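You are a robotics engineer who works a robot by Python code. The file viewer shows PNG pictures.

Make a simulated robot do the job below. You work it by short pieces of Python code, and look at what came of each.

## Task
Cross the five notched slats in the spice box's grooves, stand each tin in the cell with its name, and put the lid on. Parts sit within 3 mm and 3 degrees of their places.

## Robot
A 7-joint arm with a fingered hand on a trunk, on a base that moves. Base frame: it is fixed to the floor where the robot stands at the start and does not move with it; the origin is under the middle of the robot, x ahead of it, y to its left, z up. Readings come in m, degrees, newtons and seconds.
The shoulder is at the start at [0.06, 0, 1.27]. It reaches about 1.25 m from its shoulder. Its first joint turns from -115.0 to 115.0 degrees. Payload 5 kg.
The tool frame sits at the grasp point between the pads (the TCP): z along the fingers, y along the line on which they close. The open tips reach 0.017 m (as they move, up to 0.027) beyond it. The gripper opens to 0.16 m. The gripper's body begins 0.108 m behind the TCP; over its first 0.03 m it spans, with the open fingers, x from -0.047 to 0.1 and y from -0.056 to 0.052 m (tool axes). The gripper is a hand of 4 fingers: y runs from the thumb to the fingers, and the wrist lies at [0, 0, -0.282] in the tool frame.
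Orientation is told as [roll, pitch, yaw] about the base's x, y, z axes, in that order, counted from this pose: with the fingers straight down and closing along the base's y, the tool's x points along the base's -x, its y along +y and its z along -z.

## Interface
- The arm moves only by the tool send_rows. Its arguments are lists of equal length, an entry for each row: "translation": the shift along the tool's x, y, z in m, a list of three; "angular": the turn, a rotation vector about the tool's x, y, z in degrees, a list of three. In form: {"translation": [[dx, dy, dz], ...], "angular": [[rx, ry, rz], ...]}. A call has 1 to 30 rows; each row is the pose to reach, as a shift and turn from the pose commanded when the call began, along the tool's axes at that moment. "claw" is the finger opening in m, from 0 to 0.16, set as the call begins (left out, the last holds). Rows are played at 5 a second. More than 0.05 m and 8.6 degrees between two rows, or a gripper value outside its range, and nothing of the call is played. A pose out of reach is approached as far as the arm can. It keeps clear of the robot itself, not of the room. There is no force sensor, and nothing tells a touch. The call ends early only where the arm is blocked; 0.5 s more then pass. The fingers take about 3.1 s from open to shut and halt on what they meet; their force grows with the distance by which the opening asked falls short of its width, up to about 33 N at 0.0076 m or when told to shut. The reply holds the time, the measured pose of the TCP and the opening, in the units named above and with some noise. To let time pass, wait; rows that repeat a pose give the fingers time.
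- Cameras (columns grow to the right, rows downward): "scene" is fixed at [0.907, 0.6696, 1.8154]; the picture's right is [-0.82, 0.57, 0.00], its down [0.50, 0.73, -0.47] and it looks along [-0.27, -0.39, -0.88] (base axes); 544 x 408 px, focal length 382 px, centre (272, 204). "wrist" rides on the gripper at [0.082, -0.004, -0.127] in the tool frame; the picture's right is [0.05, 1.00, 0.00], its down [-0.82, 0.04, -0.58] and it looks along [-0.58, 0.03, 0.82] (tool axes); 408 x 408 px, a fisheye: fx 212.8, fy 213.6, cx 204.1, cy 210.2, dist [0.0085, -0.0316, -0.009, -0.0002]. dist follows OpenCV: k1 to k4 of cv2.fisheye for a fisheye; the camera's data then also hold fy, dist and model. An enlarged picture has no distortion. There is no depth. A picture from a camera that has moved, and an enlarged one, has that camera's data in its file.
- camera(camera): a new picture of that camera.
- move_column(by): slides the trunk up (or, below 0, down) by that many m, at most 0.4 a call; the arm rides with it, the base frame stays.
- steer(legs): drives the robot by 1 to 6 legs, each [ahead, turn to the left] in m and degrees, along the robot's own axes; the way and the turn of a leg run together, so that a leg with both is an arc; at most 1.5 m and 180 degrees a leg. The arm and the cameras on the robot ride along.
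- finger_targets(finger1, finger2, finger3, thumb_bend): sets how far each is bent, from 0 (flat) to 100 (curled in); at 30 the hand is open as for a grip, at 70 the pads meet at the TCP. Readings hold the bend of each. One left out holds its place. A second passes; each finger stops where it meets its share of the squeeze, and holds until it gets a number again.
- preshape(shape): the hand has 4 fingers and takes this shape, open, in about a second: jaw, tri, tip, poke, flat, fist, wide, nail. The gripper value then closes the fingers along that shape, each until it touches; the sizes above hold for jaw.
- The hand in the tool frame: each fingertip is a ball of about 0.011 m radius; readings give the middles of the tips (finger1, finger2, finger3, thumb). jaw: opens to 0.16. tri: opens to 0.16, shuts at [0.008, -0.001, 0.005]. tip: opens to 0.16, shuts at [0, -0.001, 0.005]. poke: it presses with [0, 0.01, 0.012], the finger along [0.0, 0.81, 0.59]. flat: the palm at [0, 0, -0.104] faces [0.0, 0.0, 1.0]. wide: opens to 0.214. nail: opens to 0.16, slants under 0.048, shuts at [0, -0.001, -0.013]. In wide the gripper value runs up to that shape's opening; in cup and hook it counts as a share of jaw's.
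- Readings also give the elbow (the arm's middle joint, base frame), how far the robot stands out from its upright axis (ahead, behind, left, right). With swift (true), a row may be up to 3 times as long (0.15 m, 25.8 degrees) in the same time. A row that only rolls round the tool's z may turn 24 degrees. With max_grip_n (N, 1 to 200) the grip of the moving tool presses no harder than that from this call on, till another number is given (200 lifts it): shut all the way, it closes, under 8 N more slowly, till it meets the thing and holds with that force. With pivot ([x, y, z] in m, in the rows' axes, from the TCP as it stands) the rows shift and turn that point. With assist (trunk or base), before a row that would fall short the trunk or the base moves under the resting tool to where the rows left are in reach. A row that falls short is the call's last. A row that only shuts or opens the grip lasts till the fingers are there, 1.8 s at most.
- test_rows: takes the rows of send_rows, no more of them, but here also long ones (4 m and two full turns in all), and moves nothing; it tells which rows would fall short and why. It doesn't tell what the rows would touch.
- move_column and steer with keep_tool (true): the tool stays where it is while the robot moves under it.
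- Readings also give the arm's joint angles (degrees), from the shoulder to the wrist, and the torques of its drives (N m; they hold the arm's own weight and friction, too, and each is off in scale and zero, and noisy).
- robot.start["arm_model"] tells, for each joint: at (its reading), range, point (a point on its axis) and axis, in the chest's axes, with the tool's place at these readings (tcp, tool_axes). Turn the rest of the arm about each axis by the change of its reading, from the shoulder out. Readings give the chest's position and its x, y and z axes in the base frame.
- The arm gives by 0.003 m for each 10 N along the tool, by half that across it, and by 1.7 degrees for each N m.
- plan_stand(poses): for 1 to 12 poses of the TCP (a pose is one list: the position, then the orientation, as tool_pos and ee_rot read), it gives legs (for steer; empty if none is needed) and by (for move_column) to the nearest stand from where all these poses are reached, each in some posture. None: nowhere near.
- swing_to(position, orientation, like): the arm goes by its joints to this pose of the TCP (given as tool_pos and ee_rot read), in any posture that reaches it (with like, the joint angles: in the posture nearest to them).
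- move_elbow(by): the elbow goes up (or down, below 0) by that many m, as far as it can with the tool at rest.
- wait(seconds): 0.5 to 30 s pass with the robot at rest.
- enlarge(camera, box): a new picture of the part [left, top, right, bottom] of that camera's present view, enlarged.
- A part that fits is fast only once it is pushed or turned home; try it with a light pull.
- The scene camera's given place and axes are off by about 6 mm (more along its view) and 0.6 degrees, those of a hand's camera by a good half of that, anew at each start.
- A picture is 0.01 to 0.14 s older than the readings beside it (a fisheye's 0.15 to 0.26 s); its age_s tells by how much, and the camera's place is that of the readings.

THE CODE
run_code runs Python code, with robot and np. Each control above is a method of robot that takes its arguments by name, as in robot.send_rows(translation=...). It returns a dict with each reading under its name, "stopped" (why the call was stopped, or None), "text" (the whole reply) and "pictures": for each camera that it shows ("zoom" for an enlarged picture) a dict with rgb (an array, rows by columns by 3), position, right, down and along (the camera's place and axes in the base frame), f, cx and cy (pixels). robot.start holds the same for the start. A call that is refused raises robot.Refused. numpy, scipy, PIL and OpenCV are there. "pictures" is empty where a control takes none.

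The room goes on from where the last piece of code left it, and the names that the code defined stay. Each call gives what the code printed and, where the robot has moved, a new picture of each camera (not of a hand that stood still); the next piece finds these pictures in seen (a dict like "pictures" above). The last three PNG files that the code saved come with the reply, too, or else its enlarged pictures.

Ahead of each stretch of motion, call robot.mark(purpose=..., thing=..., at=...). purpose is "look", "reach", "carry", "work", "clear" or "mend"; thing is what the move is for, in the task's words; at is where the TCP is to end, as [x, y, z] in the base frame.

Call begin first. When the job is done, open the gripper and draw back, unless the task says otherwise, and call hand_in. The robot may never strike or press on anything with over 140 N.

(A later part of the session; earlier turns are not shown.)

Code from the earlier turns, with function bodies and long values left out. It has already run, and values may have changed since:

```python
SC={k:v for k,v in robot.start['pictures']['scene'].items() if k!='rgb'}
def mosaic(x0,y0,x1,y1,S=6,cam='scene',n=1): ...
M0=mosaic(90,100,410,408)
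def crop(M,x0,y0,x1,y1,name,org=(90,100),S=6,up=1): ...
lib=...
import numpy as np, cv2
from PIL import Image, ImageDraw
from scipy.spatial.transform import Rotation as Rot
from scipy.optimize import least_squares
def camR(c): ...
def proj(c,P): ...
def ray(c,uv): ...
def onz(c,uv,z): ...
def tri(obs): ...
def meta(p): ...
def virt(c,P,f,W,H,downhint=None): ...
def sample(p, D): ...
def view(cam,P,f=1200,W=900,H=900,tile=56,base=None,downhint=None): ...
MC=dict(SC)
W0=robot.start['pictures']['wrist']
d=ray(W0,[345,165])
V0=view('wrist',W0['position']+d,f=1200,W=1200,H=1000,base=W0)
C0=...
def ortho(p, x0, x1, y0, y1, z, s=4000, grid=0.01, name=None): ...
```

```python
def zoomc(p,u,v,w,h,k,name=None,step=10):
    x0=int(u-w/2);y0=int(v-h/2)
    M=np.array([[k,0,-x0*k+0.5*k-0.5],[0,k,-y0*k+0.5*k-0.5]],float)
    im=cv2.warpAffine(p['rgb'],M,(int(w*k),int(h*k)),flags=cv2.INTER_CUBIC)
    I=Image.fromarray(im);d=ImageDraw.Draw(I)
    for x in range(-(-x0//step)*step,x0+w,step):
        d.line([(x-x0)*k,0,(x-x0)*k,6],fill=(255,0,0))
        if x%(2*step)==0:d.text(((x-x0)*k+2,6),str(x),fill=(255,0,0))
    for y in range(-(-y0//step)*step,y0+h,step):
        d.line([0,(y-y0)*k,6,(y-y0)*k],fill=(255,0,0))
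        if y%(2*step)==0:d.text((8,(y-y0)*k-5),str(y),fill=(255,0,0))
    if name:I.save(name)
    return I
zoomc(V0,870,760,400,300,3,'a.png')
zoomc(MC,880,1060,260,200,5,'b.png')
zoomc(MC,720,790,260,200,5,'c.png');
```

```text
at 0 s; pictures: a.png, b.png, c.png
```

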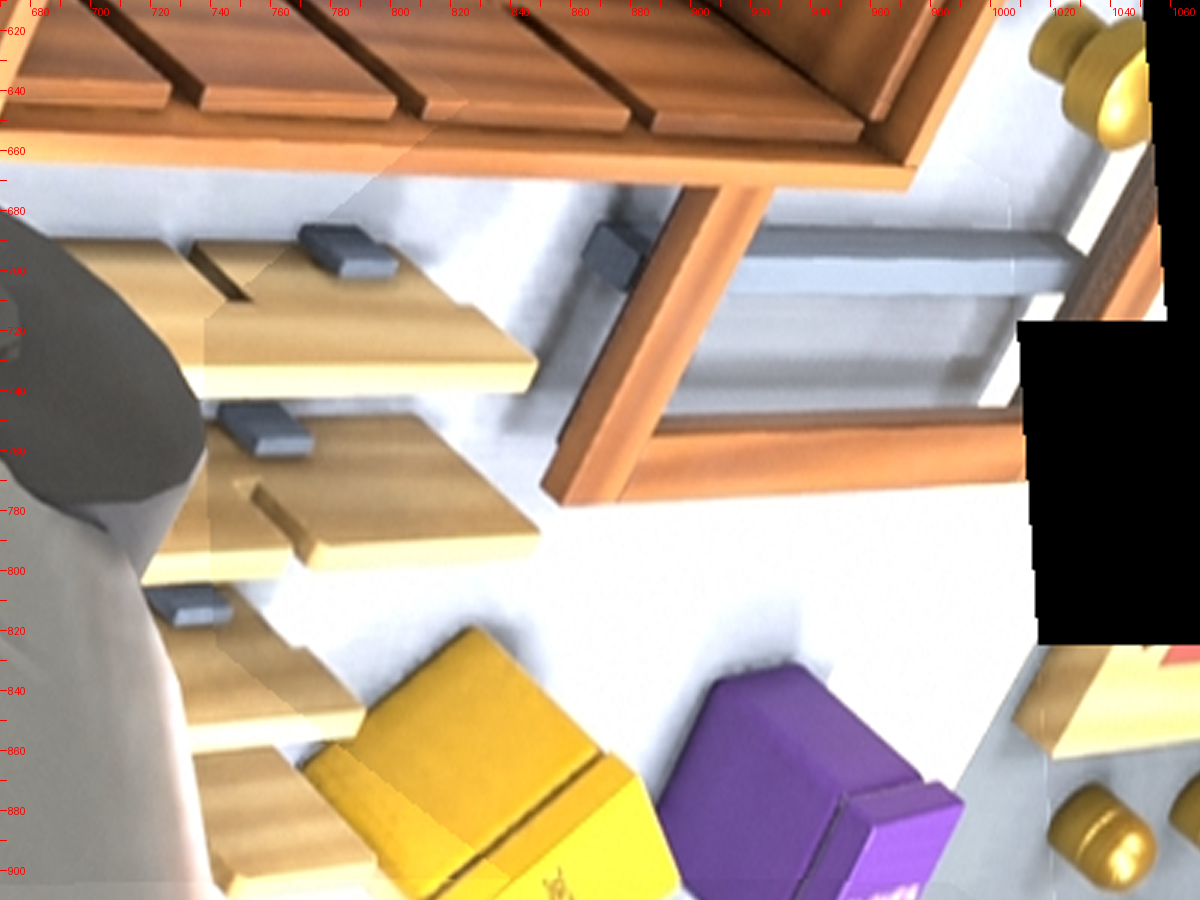

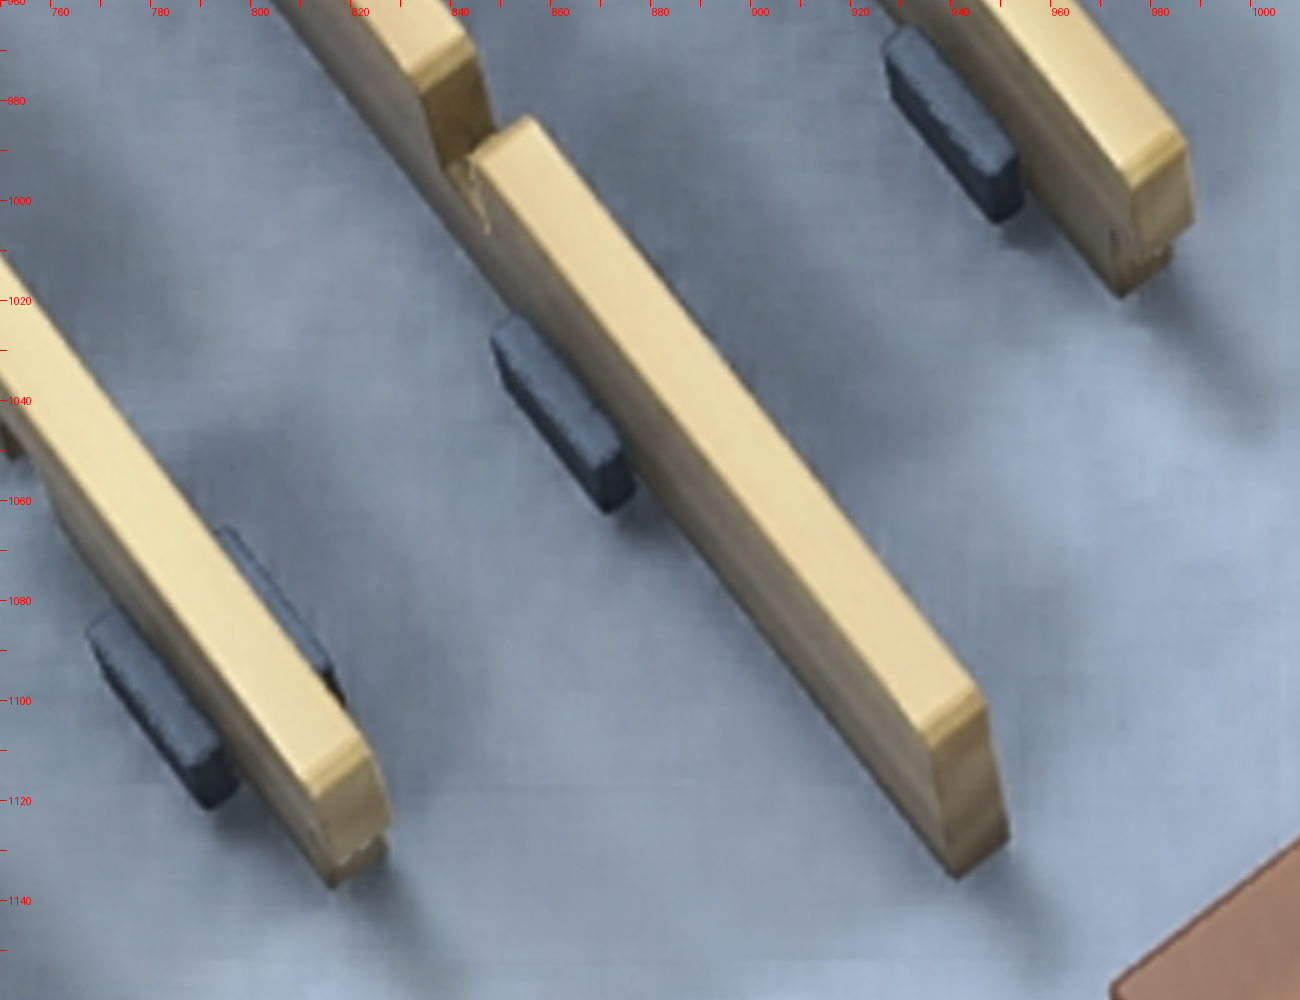

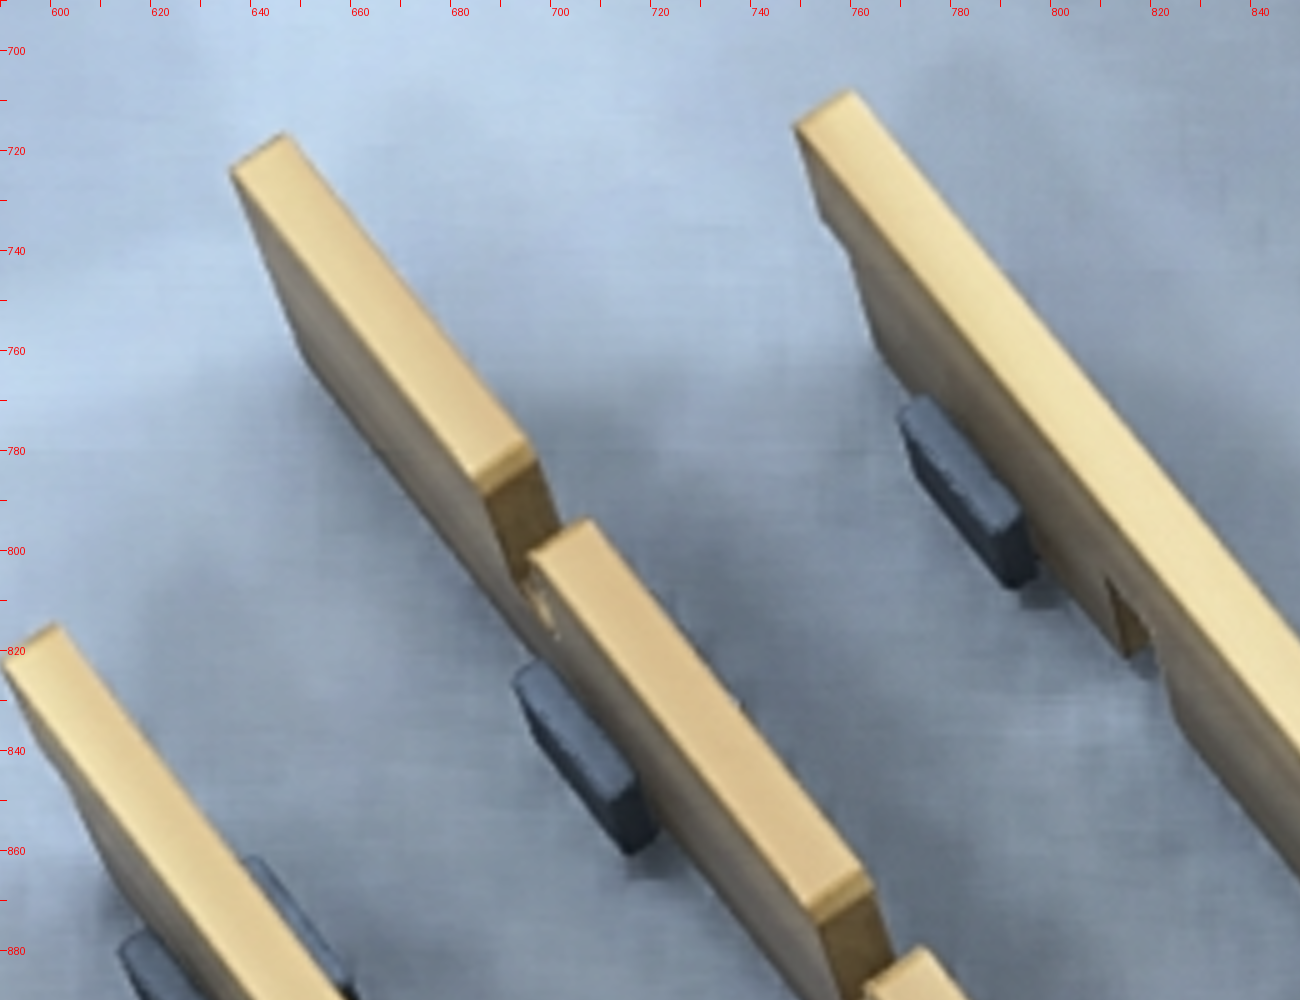

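```python
C1={'s1top_near':((987,987),(849,731)),'s1top_far':((975,995),(846,741)),'s2top_near':((947,1099),(851,788)),'s2top_far':((935,1107),(847,797)),
's1bot_near':((984.5,1011),(801,692)),'s2bot_near':((952,1128),(808,748)),'s3top_near':((823.5,1109),(792,846)),'s1ear':((989,1004),(828,712))}
for k,(a,b) in C1.items():
    P,e=tri([(MC,a),(V0,b)]);print(k,P.round(4),e)
def vheight(c,top,bot,ztop=None,zbot=None):
    if ztop is not None:
        P=onz(c,top,ztop);r=least_squares(lambda z:proj(c,[P[0],P[1],z[0]])-bot,[ztop-0.03]);return P.round(4),r.x.round(4),r.fun.round(1)
    P=onz(c,bot,zbot);r=least_squares(lambda z:proj(c,[P[0],P[1],z[0]])-top,[zbot+0.03]);return P.round(4),r.x.round(4),r.fun.round(1)
print('box',vheight(MC,(1157,925),(1151,993),ztop=0.925))
print('box',vheight(MC,(820,545),(832,622),ztop=0.925))
print('box',vheight(MC,(1476,692),(1455,762),ztop=0.925))
print('slat',vheight(MC,(636,724),(650,761),zbot=0.853))
print('slat',vheight(MC,(935,1107),(941,1136),zbot=0.853))
print('slatV',vheight(V0,(851,788),(808,748),zbot=0.853))
print('tin',vheight(MC,(673,372),(684,428),ztop=0.904))
print('tinV',vheight(V0,(218,516),(183,452),ztop=0.904))
print('boxV',vheight(V0,(819,280),(717,229),ztop=0.925))
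zoomc(MC,1170,430,240,200,5,'a.png')
zoomc(MC,1340,620,300,220,4,'b.png')
ortho(MC,0.75,0.97,0.18,0.45,0.896,s=5000,name='c.png');
```

```text
s1top_near [0.7639 0.3807 0.8931] [0.0012, 0.0012]
s1top_far [0.7702 0.3812 0.8942] [0.0011, 0.0011]
s2top_near [0.8039 0.4116 0.8929] [0.0013, 0.0013]
s2top_far [0.81   0.4117 0.8935] [0.0015, 0.0015]
s1bot_near [0.7643 0.3767 0.8526] [0.0009, 0.0009]
s2bot_near [0.8042 0.4119 0.8515] [0.0012, 0.0012]
s3top_near [0.8478 0.3864 0.8926] [0.0011, 0.0011]
s1ear [0.7642 0.3815 0.8734] [0.001, 0.001]
box (array([0.6955, 0.4084, 0.925 ]), array([0.8398]), array([1.2, 0.1]))
box (array([0.7161, 0.1752, 0.925 ]), array([0.8526]), array([ 3.9, -0.8]))
box (array([0.5197, 0.3991, 0.925 ]), array([0.8531]), array([-2. , -0.7]))
slat (array([0.8252, 0.1894, 0.853 ]), array([0.8921]), array([-0.9,  0.4]))
slat (array([0.809, 0.413, 0.853]), array([0.8962]), array([-0.2,  0. ]))
slatV (array([0.8043, 0.4092, 0.853 ]), array([0.8941]), array([-0. ,  0.1]))
tin (array([0.72  , 0.0417, 0.904 ]), array([0.8561]), array([ 4.5, -1.3]))
tinV (array([ 0.6911, -0.0327,  0.904 ]), array([0.8513]), array([-2.8,  1.7]))
boxV (array([0.5354, 0.1633, 0.925 ]), array([0.8529]), array([-1. ,  2.1]))
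at 0 s; pictures: a.png, b.png, c.png
```

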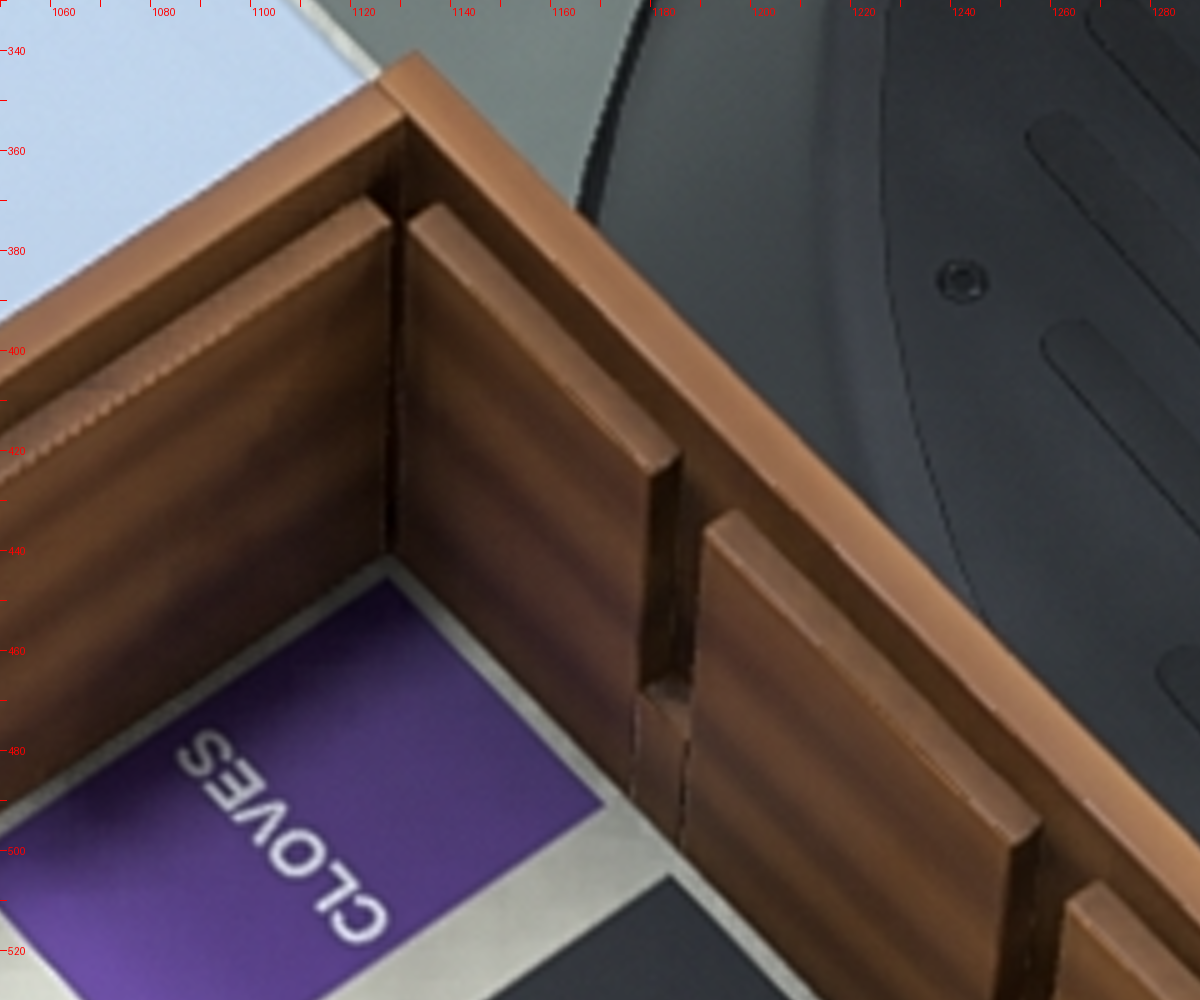

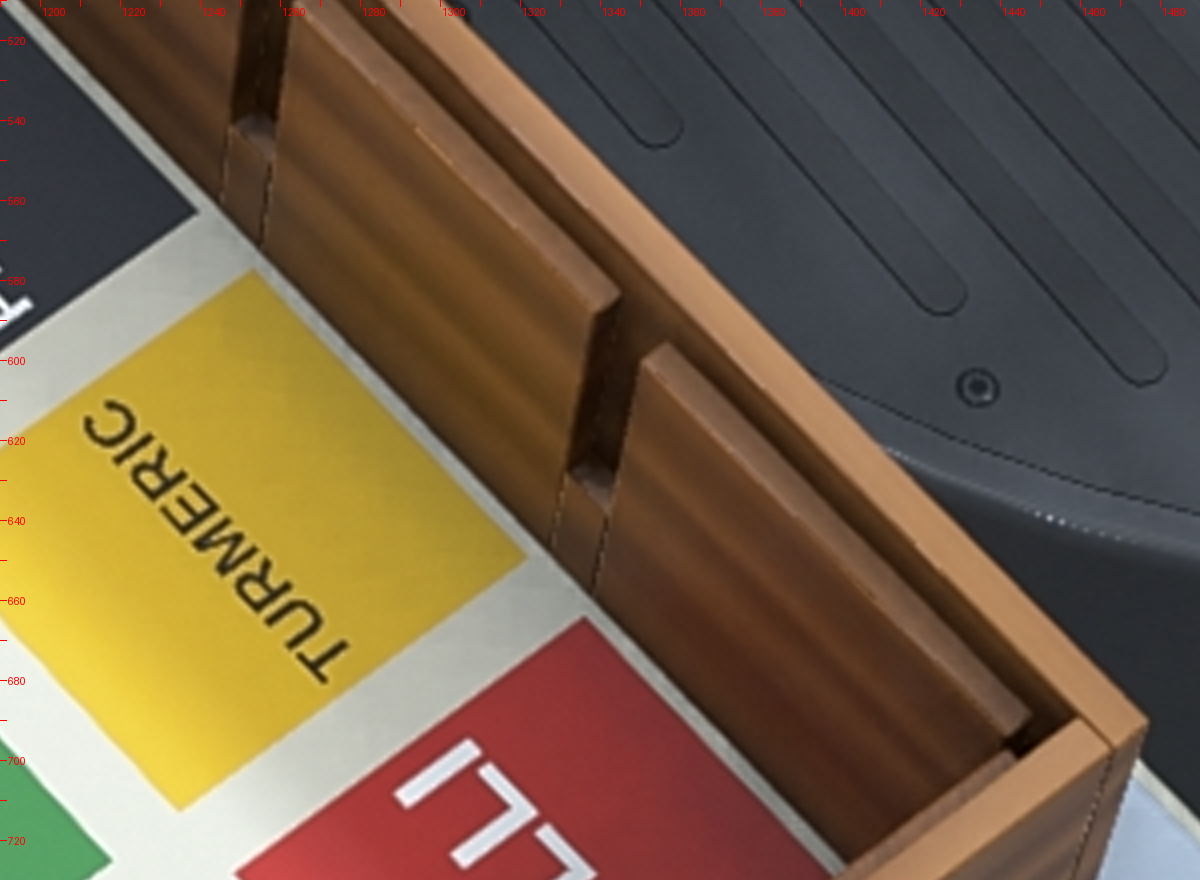

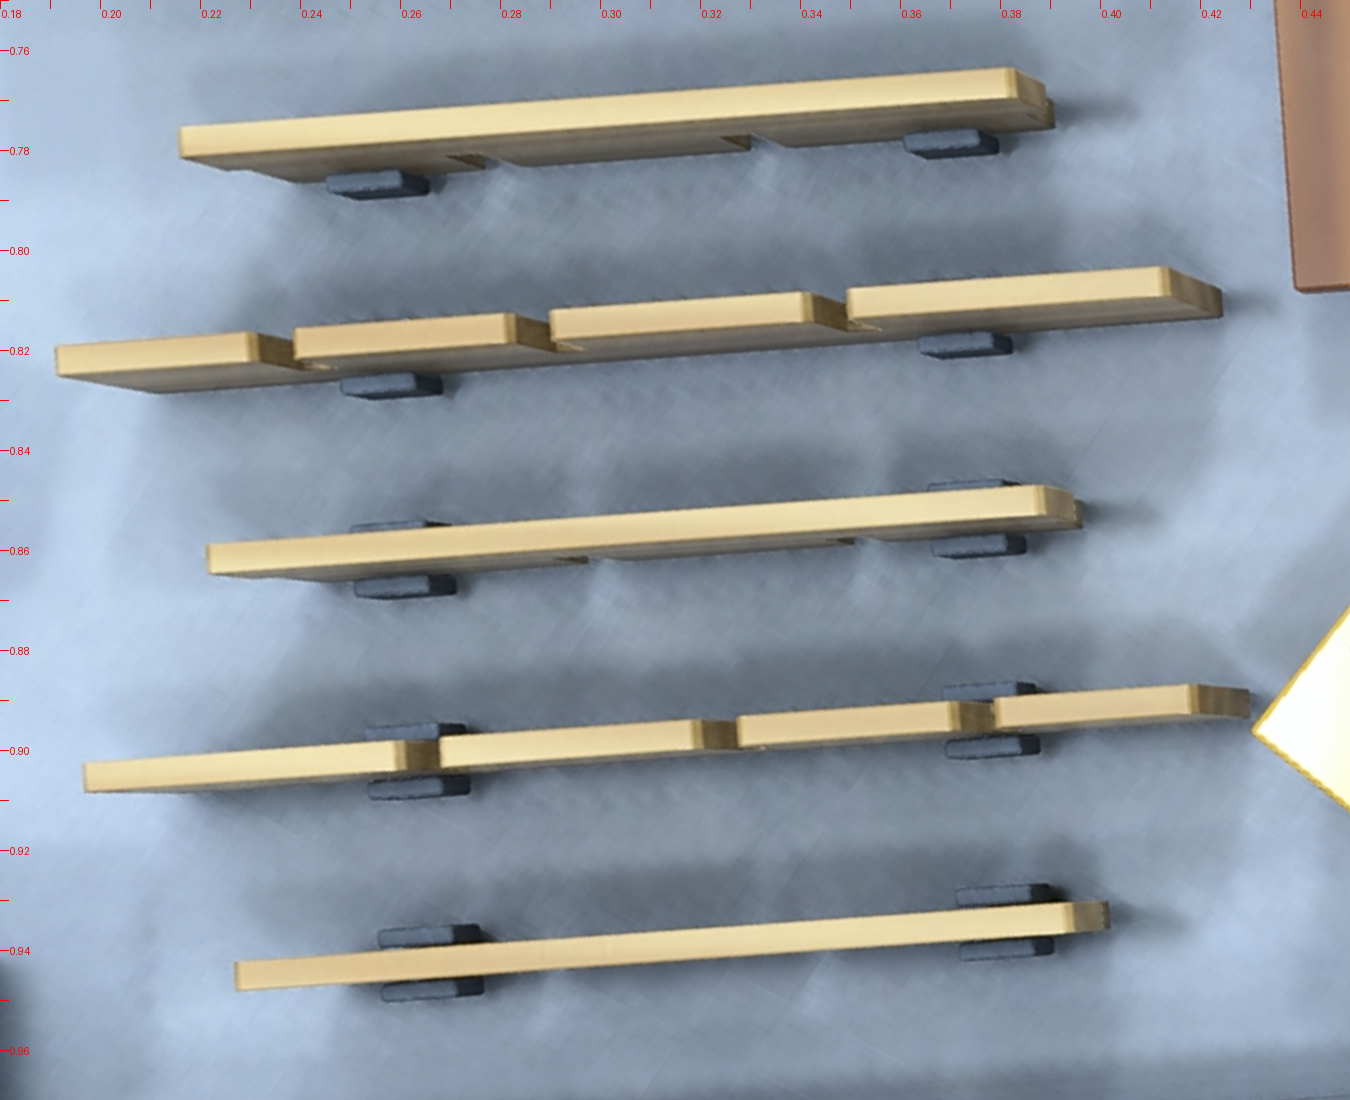

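```python
R0=np.diag([-1.,1,-1])
def Rtool(rpy): return Rot.from_euler('xyz',rpy,degrees=True).as_matrix()@R0
def rpy_of(R): return Rot.from_matrix(R@R0.T).as_euler('xyz',degrees=True)
st=robot.start
T0p=np.array(st['tool_pos']);T0R=Rtool(st['ee_rot'])
H=view('scene',T0p+[0,0.03,0.06],f=3000,W=900,H=900)
def ontool(c,uv,Tp,TR,x):
    o=TR.T@(c['position']-Tp);d=TR.T@ray(c,uv);t=(x-o[0])/d[0];return o+t*d
I=Image.fromarray(H['rgb']);d=ImageDraw.Draw(I)
for t in st['fingertips']:
    u=proj(H,T0p+T0R@np.array(t));d.ellipse([u[0]-3,u[1]-3,u[0]+3,u[1]+3],outline=(255,0,0))
I.save('a.png')
F=view('wrist',T0p+T0R@np.array([0,-0.08,-0.03]),f=700,W=800,H=800,base=W0)
I=Image.fromarray(F['rgb']);d=ImageDraw.Draw(I)
for t in st['fingertips']:
    u=proj(F,T0p+T0R@np.array(t));d.ellipse([u[0]-3,u[1]-3,u[0]+3,u[1]+3],outline=(255,0,0))
I.save('b.png')
poses=[[0.895,0.585,0.905,0,0,0],[0.965,0.05,0.905,0,0,0],[0.56,0.01,0.905,0,0,-40],[0.94,0.31,0.895,0,0,-86],[0.52,0.545,0.905,0,0,-60],[0.565,0.195,0.93,0,0,4]]
print(robot.plan_stand(poses=poses)['text'])
```

```text
legs: [[0.0, 56.3], [0.2704, 0.0], [0.0, -56.3]]
by: 0.0
at 0 s; pictures: scene, wrist, a.png, b.png
```

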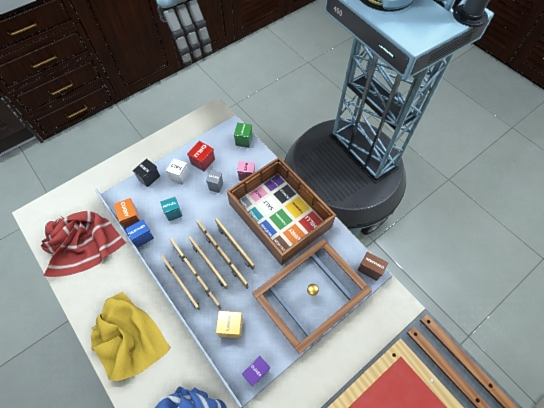

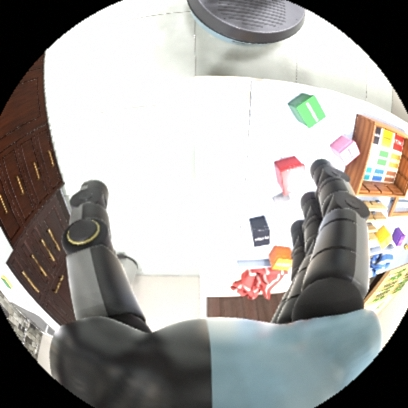

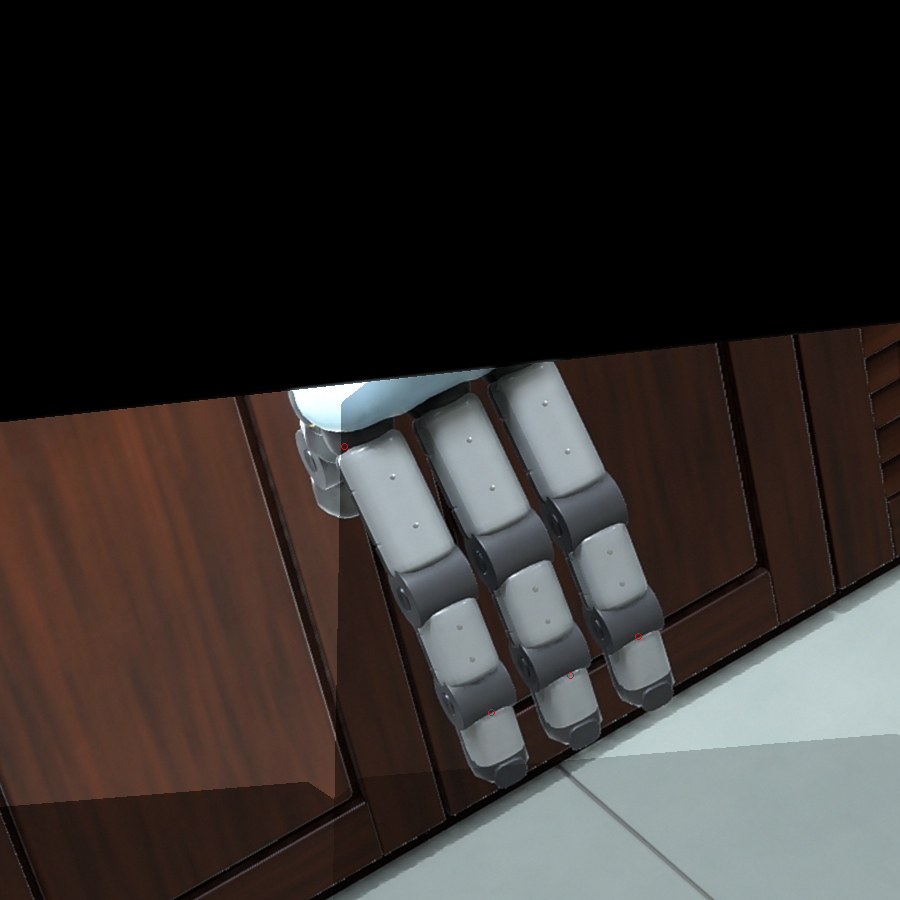

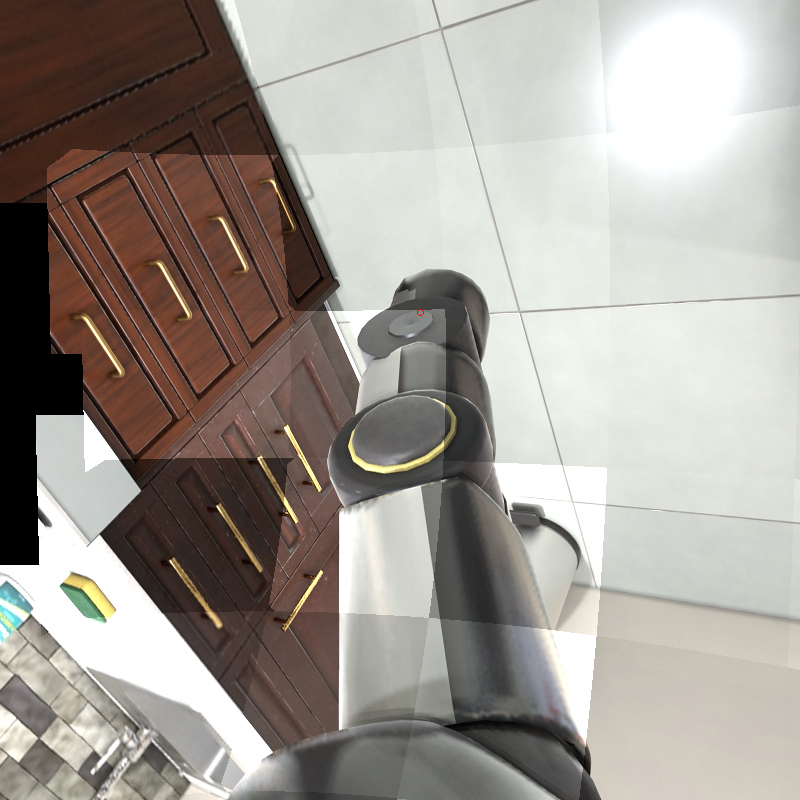

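```python
print('thumb',ontool(F,(402,430),T0p,T0R,0.013).round(4),ontool(F,(410,324),T0p,T0R,0.012).round(4))
print('f1',ontool(V0,(630,701),T0p,T0R,0.043).round(4),ontool(V0,(550,540),T0p,T0R,0.042).round(4))
print('f3 scene',[ontool(H,u,T0p,T0R,-0.043).round(4) for u in [(404,597),(447,708)]])
AM=st['arm_model']
def fk(q,chestp=np.zeros(3),chestR=np.eye(3),allp=False):
    R=np.eye(3);t=np.zeros(3);pts=[]
    for i in range(7):
        a=np.array(AM['axis'][i]);a/=np.linalg.norm(a);p=np.array(AM['point'][i])
        pts.append(R@p+t)
        Ri=Rot.from_rotvec(a*np.radians(q[i]-AM['at'][i])).as_matrix()
        t=R@(p-Ri@p)+t;R=R@Ri
    P=R@np.array(AM['tcp'])+t;TR=R@np.array(AM['tool_axes']).T
    if allp: return chestp+chestR@P,chestR@TR,[chestp+chestR@x for x in pts]
    return chestp+chestR@P,chestR@TR
rng=np.array(AM['range'])
def ik(P,yaw,q0,chestp,head):
    cR=Rot.from_euler('z',head,degrees=True).as_matrix();Rt=Rtool([0,0,yaw])
    def f(q):
        p,R=fk(q,chestp,cR);return np.r_[(p-P)*100,Rot.from_matrix(R@Rt.T).as_rotvec()*30,(q-q0)*0.003]
    r=least_squares(f,np.clip(q0,rng[:,0]+1,rng[:,1]-1),bounds=(rng[:,0],rng[:,1]));return r.x,np.linalg.norm(r.fun[:6])
def follow(seq,q,chestp,head,P,yaw,pr=True):
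    for name,Pn,yn in seq:
        n=int(max(np.linalg.norm(np.array(Pn)-P)/0.08,abs(yn-yaw)/25))+1
        for i in range(1,n+1):
            q,e=ik(P+(np.array(Pn)-P)*i/n,yaw+(yn-yaw)*i/n,q,chestp,head)
        P=np.array(Pn,float);yaw=yn
        if pr:print(name,yaw,q.round(0),round(e,3))
    return q
for (bx,by,hd) in [(0.131,0.041,35),(0.13,0.195,56)]:
    cR=Rot.from_euler('z',hd,degrees=True).as_matrix();cp=np.array([bx,by,1.27]);P,_=fk(np.array(AM['at']),cp,cR);print('stand',bx,by,hd,P.round(3))
    follow([('L2',[0.81,0.3,0.9],-86),('box',[0.62,0.29,0.9],-86),('L4',[0.9,0.31,0.9],-86),('box',[0.65,0.29,0.9],94),('S5',[0.94,0.31,0.9],94),('box',[0.62,0.21,0.9],4),('clov',[0.895,0.585,0.9],4),('cell',[0.565,0.195,0.93],4),('curry',[0.965,0.05,0.9],4),('card',[0.56,0.01,0.9],4),('cinn',[0.52,0.545,0.9],4)],np.array(AM['at']),cp,hd,P,hd)
```

```text
thumb [ 0.013  -0.0634 -0.0534] [ 0.012  -0.0795 -0.019 ]
f1 [ 0.043   0.0633 -0.0627] [ 0.042   0.0765 -0.0279]
f3 scene [array([-0.043 ,  0.0663, -0.0382]), array([-0.043 ,  0.0801,  0.0039])]
stand 0.131 0.041 35 [0.739 0.235 1.152]
L2 -86 [ 10.  50.  -7. 102.  11.  30.   7.] 0.001
box -86 [  5.  40.  -4. 128.  14.  12.   9.] 0.0
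L4 -86 [12. 56. -8. 86. 10. 39.  7.] 0.001
box 94 [  33.   45.   26.  125.  -54.   22. -111.] 0.0
S5 94 [  39.   65.   36.   78.  -43.   51. -140.] 0.001
box 4 [ 22.  39.   4. 132. -17.   9. -61.] 0.001
clov 4 [  4.  68.   9.  58. -10.  55. -53.] 0.001
cell 4 [ 21.  33.   4. 140. -17.   7. -60.] 0.0
curry 4 [ 45.  59.  13.  80. -17.  43. -85.] 0.001
card 4 [ 45.  37.   1. 142. -22.   1. -82.] 0.0
cinn 4 [-21.  44.  -2. 115.   4.  20. -44.] 0.0
stand 0.13 0.195 56 [0.628 0.594 1.152]
L2 -86 [ 43.  49. -10. 105.  17.  28. -13.] 0.0
box -86 [ 46.  39.  -5. 132.  19.   9. -16.] 0.0
L4 -86 [ 43.  55. -11.  89.  15.  37. -10.] 0.001
box 94 [  70.   42.   22.  128.  -53.   18. -130.] 0.0
S5 94 [  72.   63.   34.   81.  -41.   48. -152.] 0.001
box 4 [ 64.  39.   4. 133. -16.   9. -83.] 0.001
clov 4 [ 35.  60.   6.  76.  -8.  45. -64.] 0.001
cell 4 [ 67.  33.   4. 140. -18.   7. -84.] 0.0
curry 4 [ 76.  63.  12.  72. -15.  47. -99.] 0.001
card 4 [  91.   39.    5.  132.  -22.    9. -104.] 0.0
cinn 4 [ 14.  39.  -3. 131.  10.   9. -64.] 0.001
at 0 s; pictures: none, as the robot has not moved
```

```python
import time
robot.mark(purpose='reach',thing='first long notched slat',at=[0.815,0.302,0.894])
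r=robot.steer(legs=[[0.14,35]])
print(r['text'])
```

```text
clock: 2.2
tool_pos: [0.7392, 0.2333, 1.1522]
ee_rot: [0.1, 0.1, 34.8]
finger_gap: 0.16
shape: jaw
bend: [30.0, 30.0, 30.0, 30.0]
fingertips: [[0.0303, 0.0898, 0.006], [-0.0002, 0.0898, 0.0062], [-0.0294, 0.0903, 0.0059], [0.0005, -0.0915, 0.0042]]
joint angles: [41.6, 23.0, 27.4, 112.8, -14.1, 47.5, -96.4]
joint torques: [-1.06, -28.24, 4.23, -12.64, 0.18, -0.3, -0.08]
elbow: [0.4138, 0.068, 1.7151]
trunk travel left (down, up): [-0.625, 0.365]
robot x, y, heading: [0.13, 0.0387, 34.7]
stands out: [0.667, 0.31, 0.35, 0.35]
chest position: [0.1315, 0.0401, 1.2706]
chest axes: [[0.8202, 0.5721, 0.0005], [-0.5721, 0.8202, 0.0004], [-0.0001, -0.0006, 1.0]]
at 2 s; pictures: scene, wrist
```

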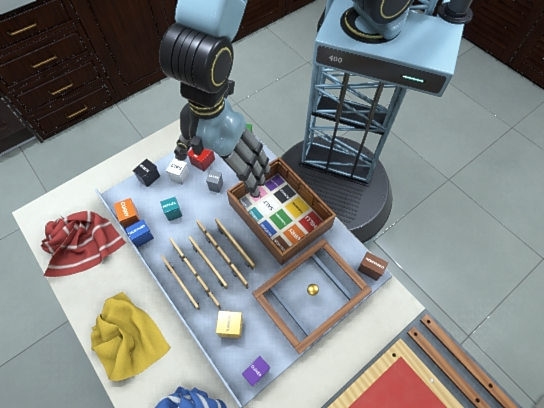

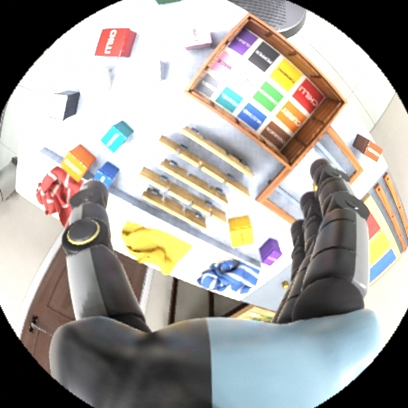

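```python
for i in range(4):
    c=robot.camera(camera='wrist');print(c['text'].replace('\n',' | ')[:300]);p=c['pictures']['wrist'];print(p['position'],p['along'],p['right'])
for i in range(2):
    p=robot.enlarge(camera='wrist',box=[200,50,256,106])['pictures']['zoom'];print(p['position'],p['along'],p['right'],p['f'])
print(r['pictures'].keys(), meta(seen['wrist']))
```

```text
taken
[0.6745 0.1831 1.2786] [ 0.4564  0.3526 -0.8169] [-6.121e-01  7.908e-01 -7.000e-04]
taken
[0.6745 0.1831 1.2786] [ 0.4564  0.3526 -0.8169] [-6.121e-01  7.908e-01 -7.000e-04]
taken
[0.6745 0.1831 1.2786] [ 0.4564  0.3526 -0.8169] [-6.121e-01  7.908e-01 -7.000e-04]
taken
[0.6745 0.1831 1.2786] [ 0.4564  0.3526 -0.8169] [-6.121e-01  7.908e-01 -7.000e-04]
[0.6745 0.1831 1.2786] [ 0.4564  0.3526 -0.8169] [-6.121e-01  7.908e-01 -7.000e-04] 924.1
[0.6745 0.1831 1.2786] [ 0.4564  0.3526 -0.8169] [-6.121e-01  7.908e-01 -7.000e-04] 924.1
dict_keys([]) {'position': array([0.6745, 0.1831, 1.2786]), 'right': array([-6.121e-01,  7.908e-01, -7.000e-04]), 'down': array([0.6457, 0.5004, 0.5768]), 'along': array([ 0.4564,  0.3526, -0.8169]), 'f': 212.8, 'cx': 204.1, 'cy': 210.2, 'fy': 213.6, 'dist': array([ 0.0085, -0.0316, -0.009 , -0.0002]), 'model': 'fisheye', 'age_s': 0.194}
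at 2 s; pictures: 092_zoom.png, 093_zoom.png
```

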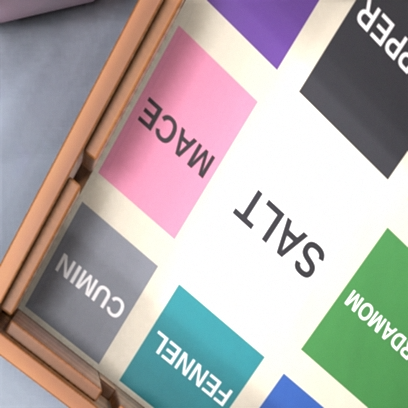

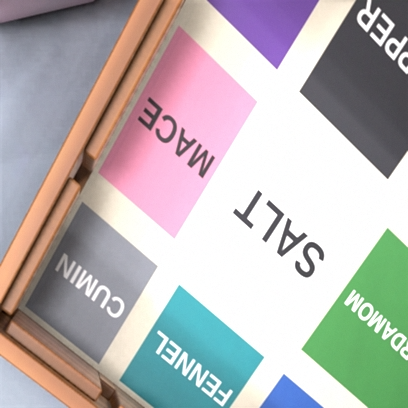

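```python
def snap(cam='wrist',S=5,roi=None,base=None):
    if base is None: base=robot.camera(camera=cam)['pictures'][cam]
    h0,w0=base['rgb'].shape[:2]
    x0,y0,x1,y1=roi if roi is not None else ((0,0,408,330) if cam=='wrist' else (90,100,410,408))
    x0=max(0,int(x0));y0=max(0,int(y0));x1=min(w0,int(x1));y1=min(h0,int(y1))
    m=meta(base);m['f']=base['f']*S;m['cx']=(base['cx']-x0)*S;m['cy']=(base['cy']-y0)*S
    if 'fy' in m:m['fy']=base['fy']*S
    W,H=(x1-x0)*S,(y1-y0)*S
    tw,th=(56,56) if cam=='wrist' else (90,68)
    def starts(a,b,t,lim):
        n=max(1,int(np.ceil((b-a-t)/(t-12)))+1);return sorted(set(int(np.clip(v,0,lim-t)) for v in np.linspace(a,max(a,b-t),n)))
    T=[]
    for ya in starts(y0,y1,th,h0):
        for xa in starts(x0,x1,tw,w0):
            if cam=='wrist' and np.hypot(xa+28-204,ya+28-210)>232: continue
            try:p=robot.enlarge(camera=cam,box=[xa,ya,xa+tw,ya+th])['pictures']['zoom']
            except robot.Refused: continue
            for k in ('position','right','down','along'):p[k]=base[k]
            u0=max(0,(xa-x0)*S);u1=min(W,(xa+tw-x0)*S);v0=max(0,(ya-y0)*S);v1=min(H,(ya+th-y0)*S)
            g=np.stack(np.meshgrid(np.arange(u0,u1)+.5,np.arange(v0,v1)+.5),-1)
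            gs=g[::1,::1];D=fastray(m,gs);t,o=sample(p,D)
            wx=np.minimum(g[...,0]/S+x0-xa,xa+tw-g[...,0]/S-x0);wy=np.minimum(g[...,1]/S+y0-ya,ya+th-g[...,1]/S-y0)
            w=(np.clip(wx/12,0.01,1)*np.clip(wy/12,0.01,1))**2*o*(p['f']/1000)**2
            T.append((u0,u1,v0,v1,t.astype(np.float32),w.astype(np.float32)))
    n=len(T);A=[];b=[]
    for i in range(n):
        for j in range(i):
            a,c=T[i],T[j];u0=max(a[0],c[0]);u1=min(a[1],c[1]);v0=max(a[2],c[2]);v1=min(a[3],c[3])
            if u1-u0<5 or v1-v0<5:continue
            sa=(slice(v0-a[2],v1-a[2],3),slice(u0-a[0],u1-a[0],3));sc=(slice(v0-c[2],v1-c[2],3),slice(u0-c[0],u1-c[0],3))
            ga=a[4][sa].mean(-1);gc=c[4][sc].mean(-1);ok=(a[5][sa]>0)&(c[5][sc]>0)&(a[4][sa].max(-1)<235)&(c[4][sc].max(-1)<235)&(ga>25)&(gc>25)
            if ok.sum()<30:continue
            row=np.zeros(n);row[i]=1;row[j]=-1;A.append(row);b.append(np.median(np.log(gc[ok]/ga[ok])))
    A=np.vstack(A+[np.eye(n)*0.35]) if A else np.eye(n);b=np.r_[b,np.zeros(n)];gn=np.exp(np.linalg.lstsq(A,b,rcond=None)[0])
    acc=np.zeros((H,W,3),np.float32);cnt=np.zeros((H,W,1),np.float32)
    for (u0,u1,v0,v1,t,w),k in zip(T,gn):
        acc[v0:v1,u0:u1]+=t*k*w[...,None];cnt[v0:v1,u0:u1]+=w[...,None]
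    out=acc/np.maximum(cnt,1e-12)
    lo=cv2.resize(base['rgb'][y0:y1,x0:x1],(W,H),interpolation=cv2.INTER_CUBIC)
    out=np.where(cnt>0,out,lo)
    m['rgb']=np.clip(out,0,255).astype(np.uint8);m['cam']=cam;return m
def fastray(c,uv):
    if c.get('model')!='fisheye':return ray(c,uv)
    x=(uv[...,0]-c['cx'])/c['f'];y=(uv[...,1]-c['cy'])/c['fy'];td=np.hypot(x,y)+1e-12;k=c['dist']
    tt=np.linspace(0,1.35,2000);th=np.interp(td,tt*(1+k[0]*tt**2+k[1]*tt**4+k[2]*tt**6+k[3]*tt**8),tt)
    return np.stack([np.sin(th)*x/td,np.sin(th)*y/td,np.cos(th)],-1)@camR(c)
t0=time.time()
W1=snap('wrist');print(time.time()-t0)
W1['rd']={k:v for k,v in r.items() if k!='pictures'}
Image.fromarray(W1['rgb']).save('a.png')
H1=view('scene',np.array(r['tool_pos'])+[0,0.0,0.06],f=2300,W=800,H=800)
T1p=np.array(r['tool_pos']);T1R=Rtool(r['ee_rot'])
I=Image.fromarray(H1['rgb']);d=ImageDraw.Draw(I)
for t in r['fingertips']:
    u=proj(H1,T1p+T1R@np.array(t));d.ellipse([u[0]-3,u[1]-3,u[0]+3,u[1]+3],outline=(255,0,0))
I.save('b.png')
```

```text
102.09372782707214
at 2 s; pictures: b.png
```

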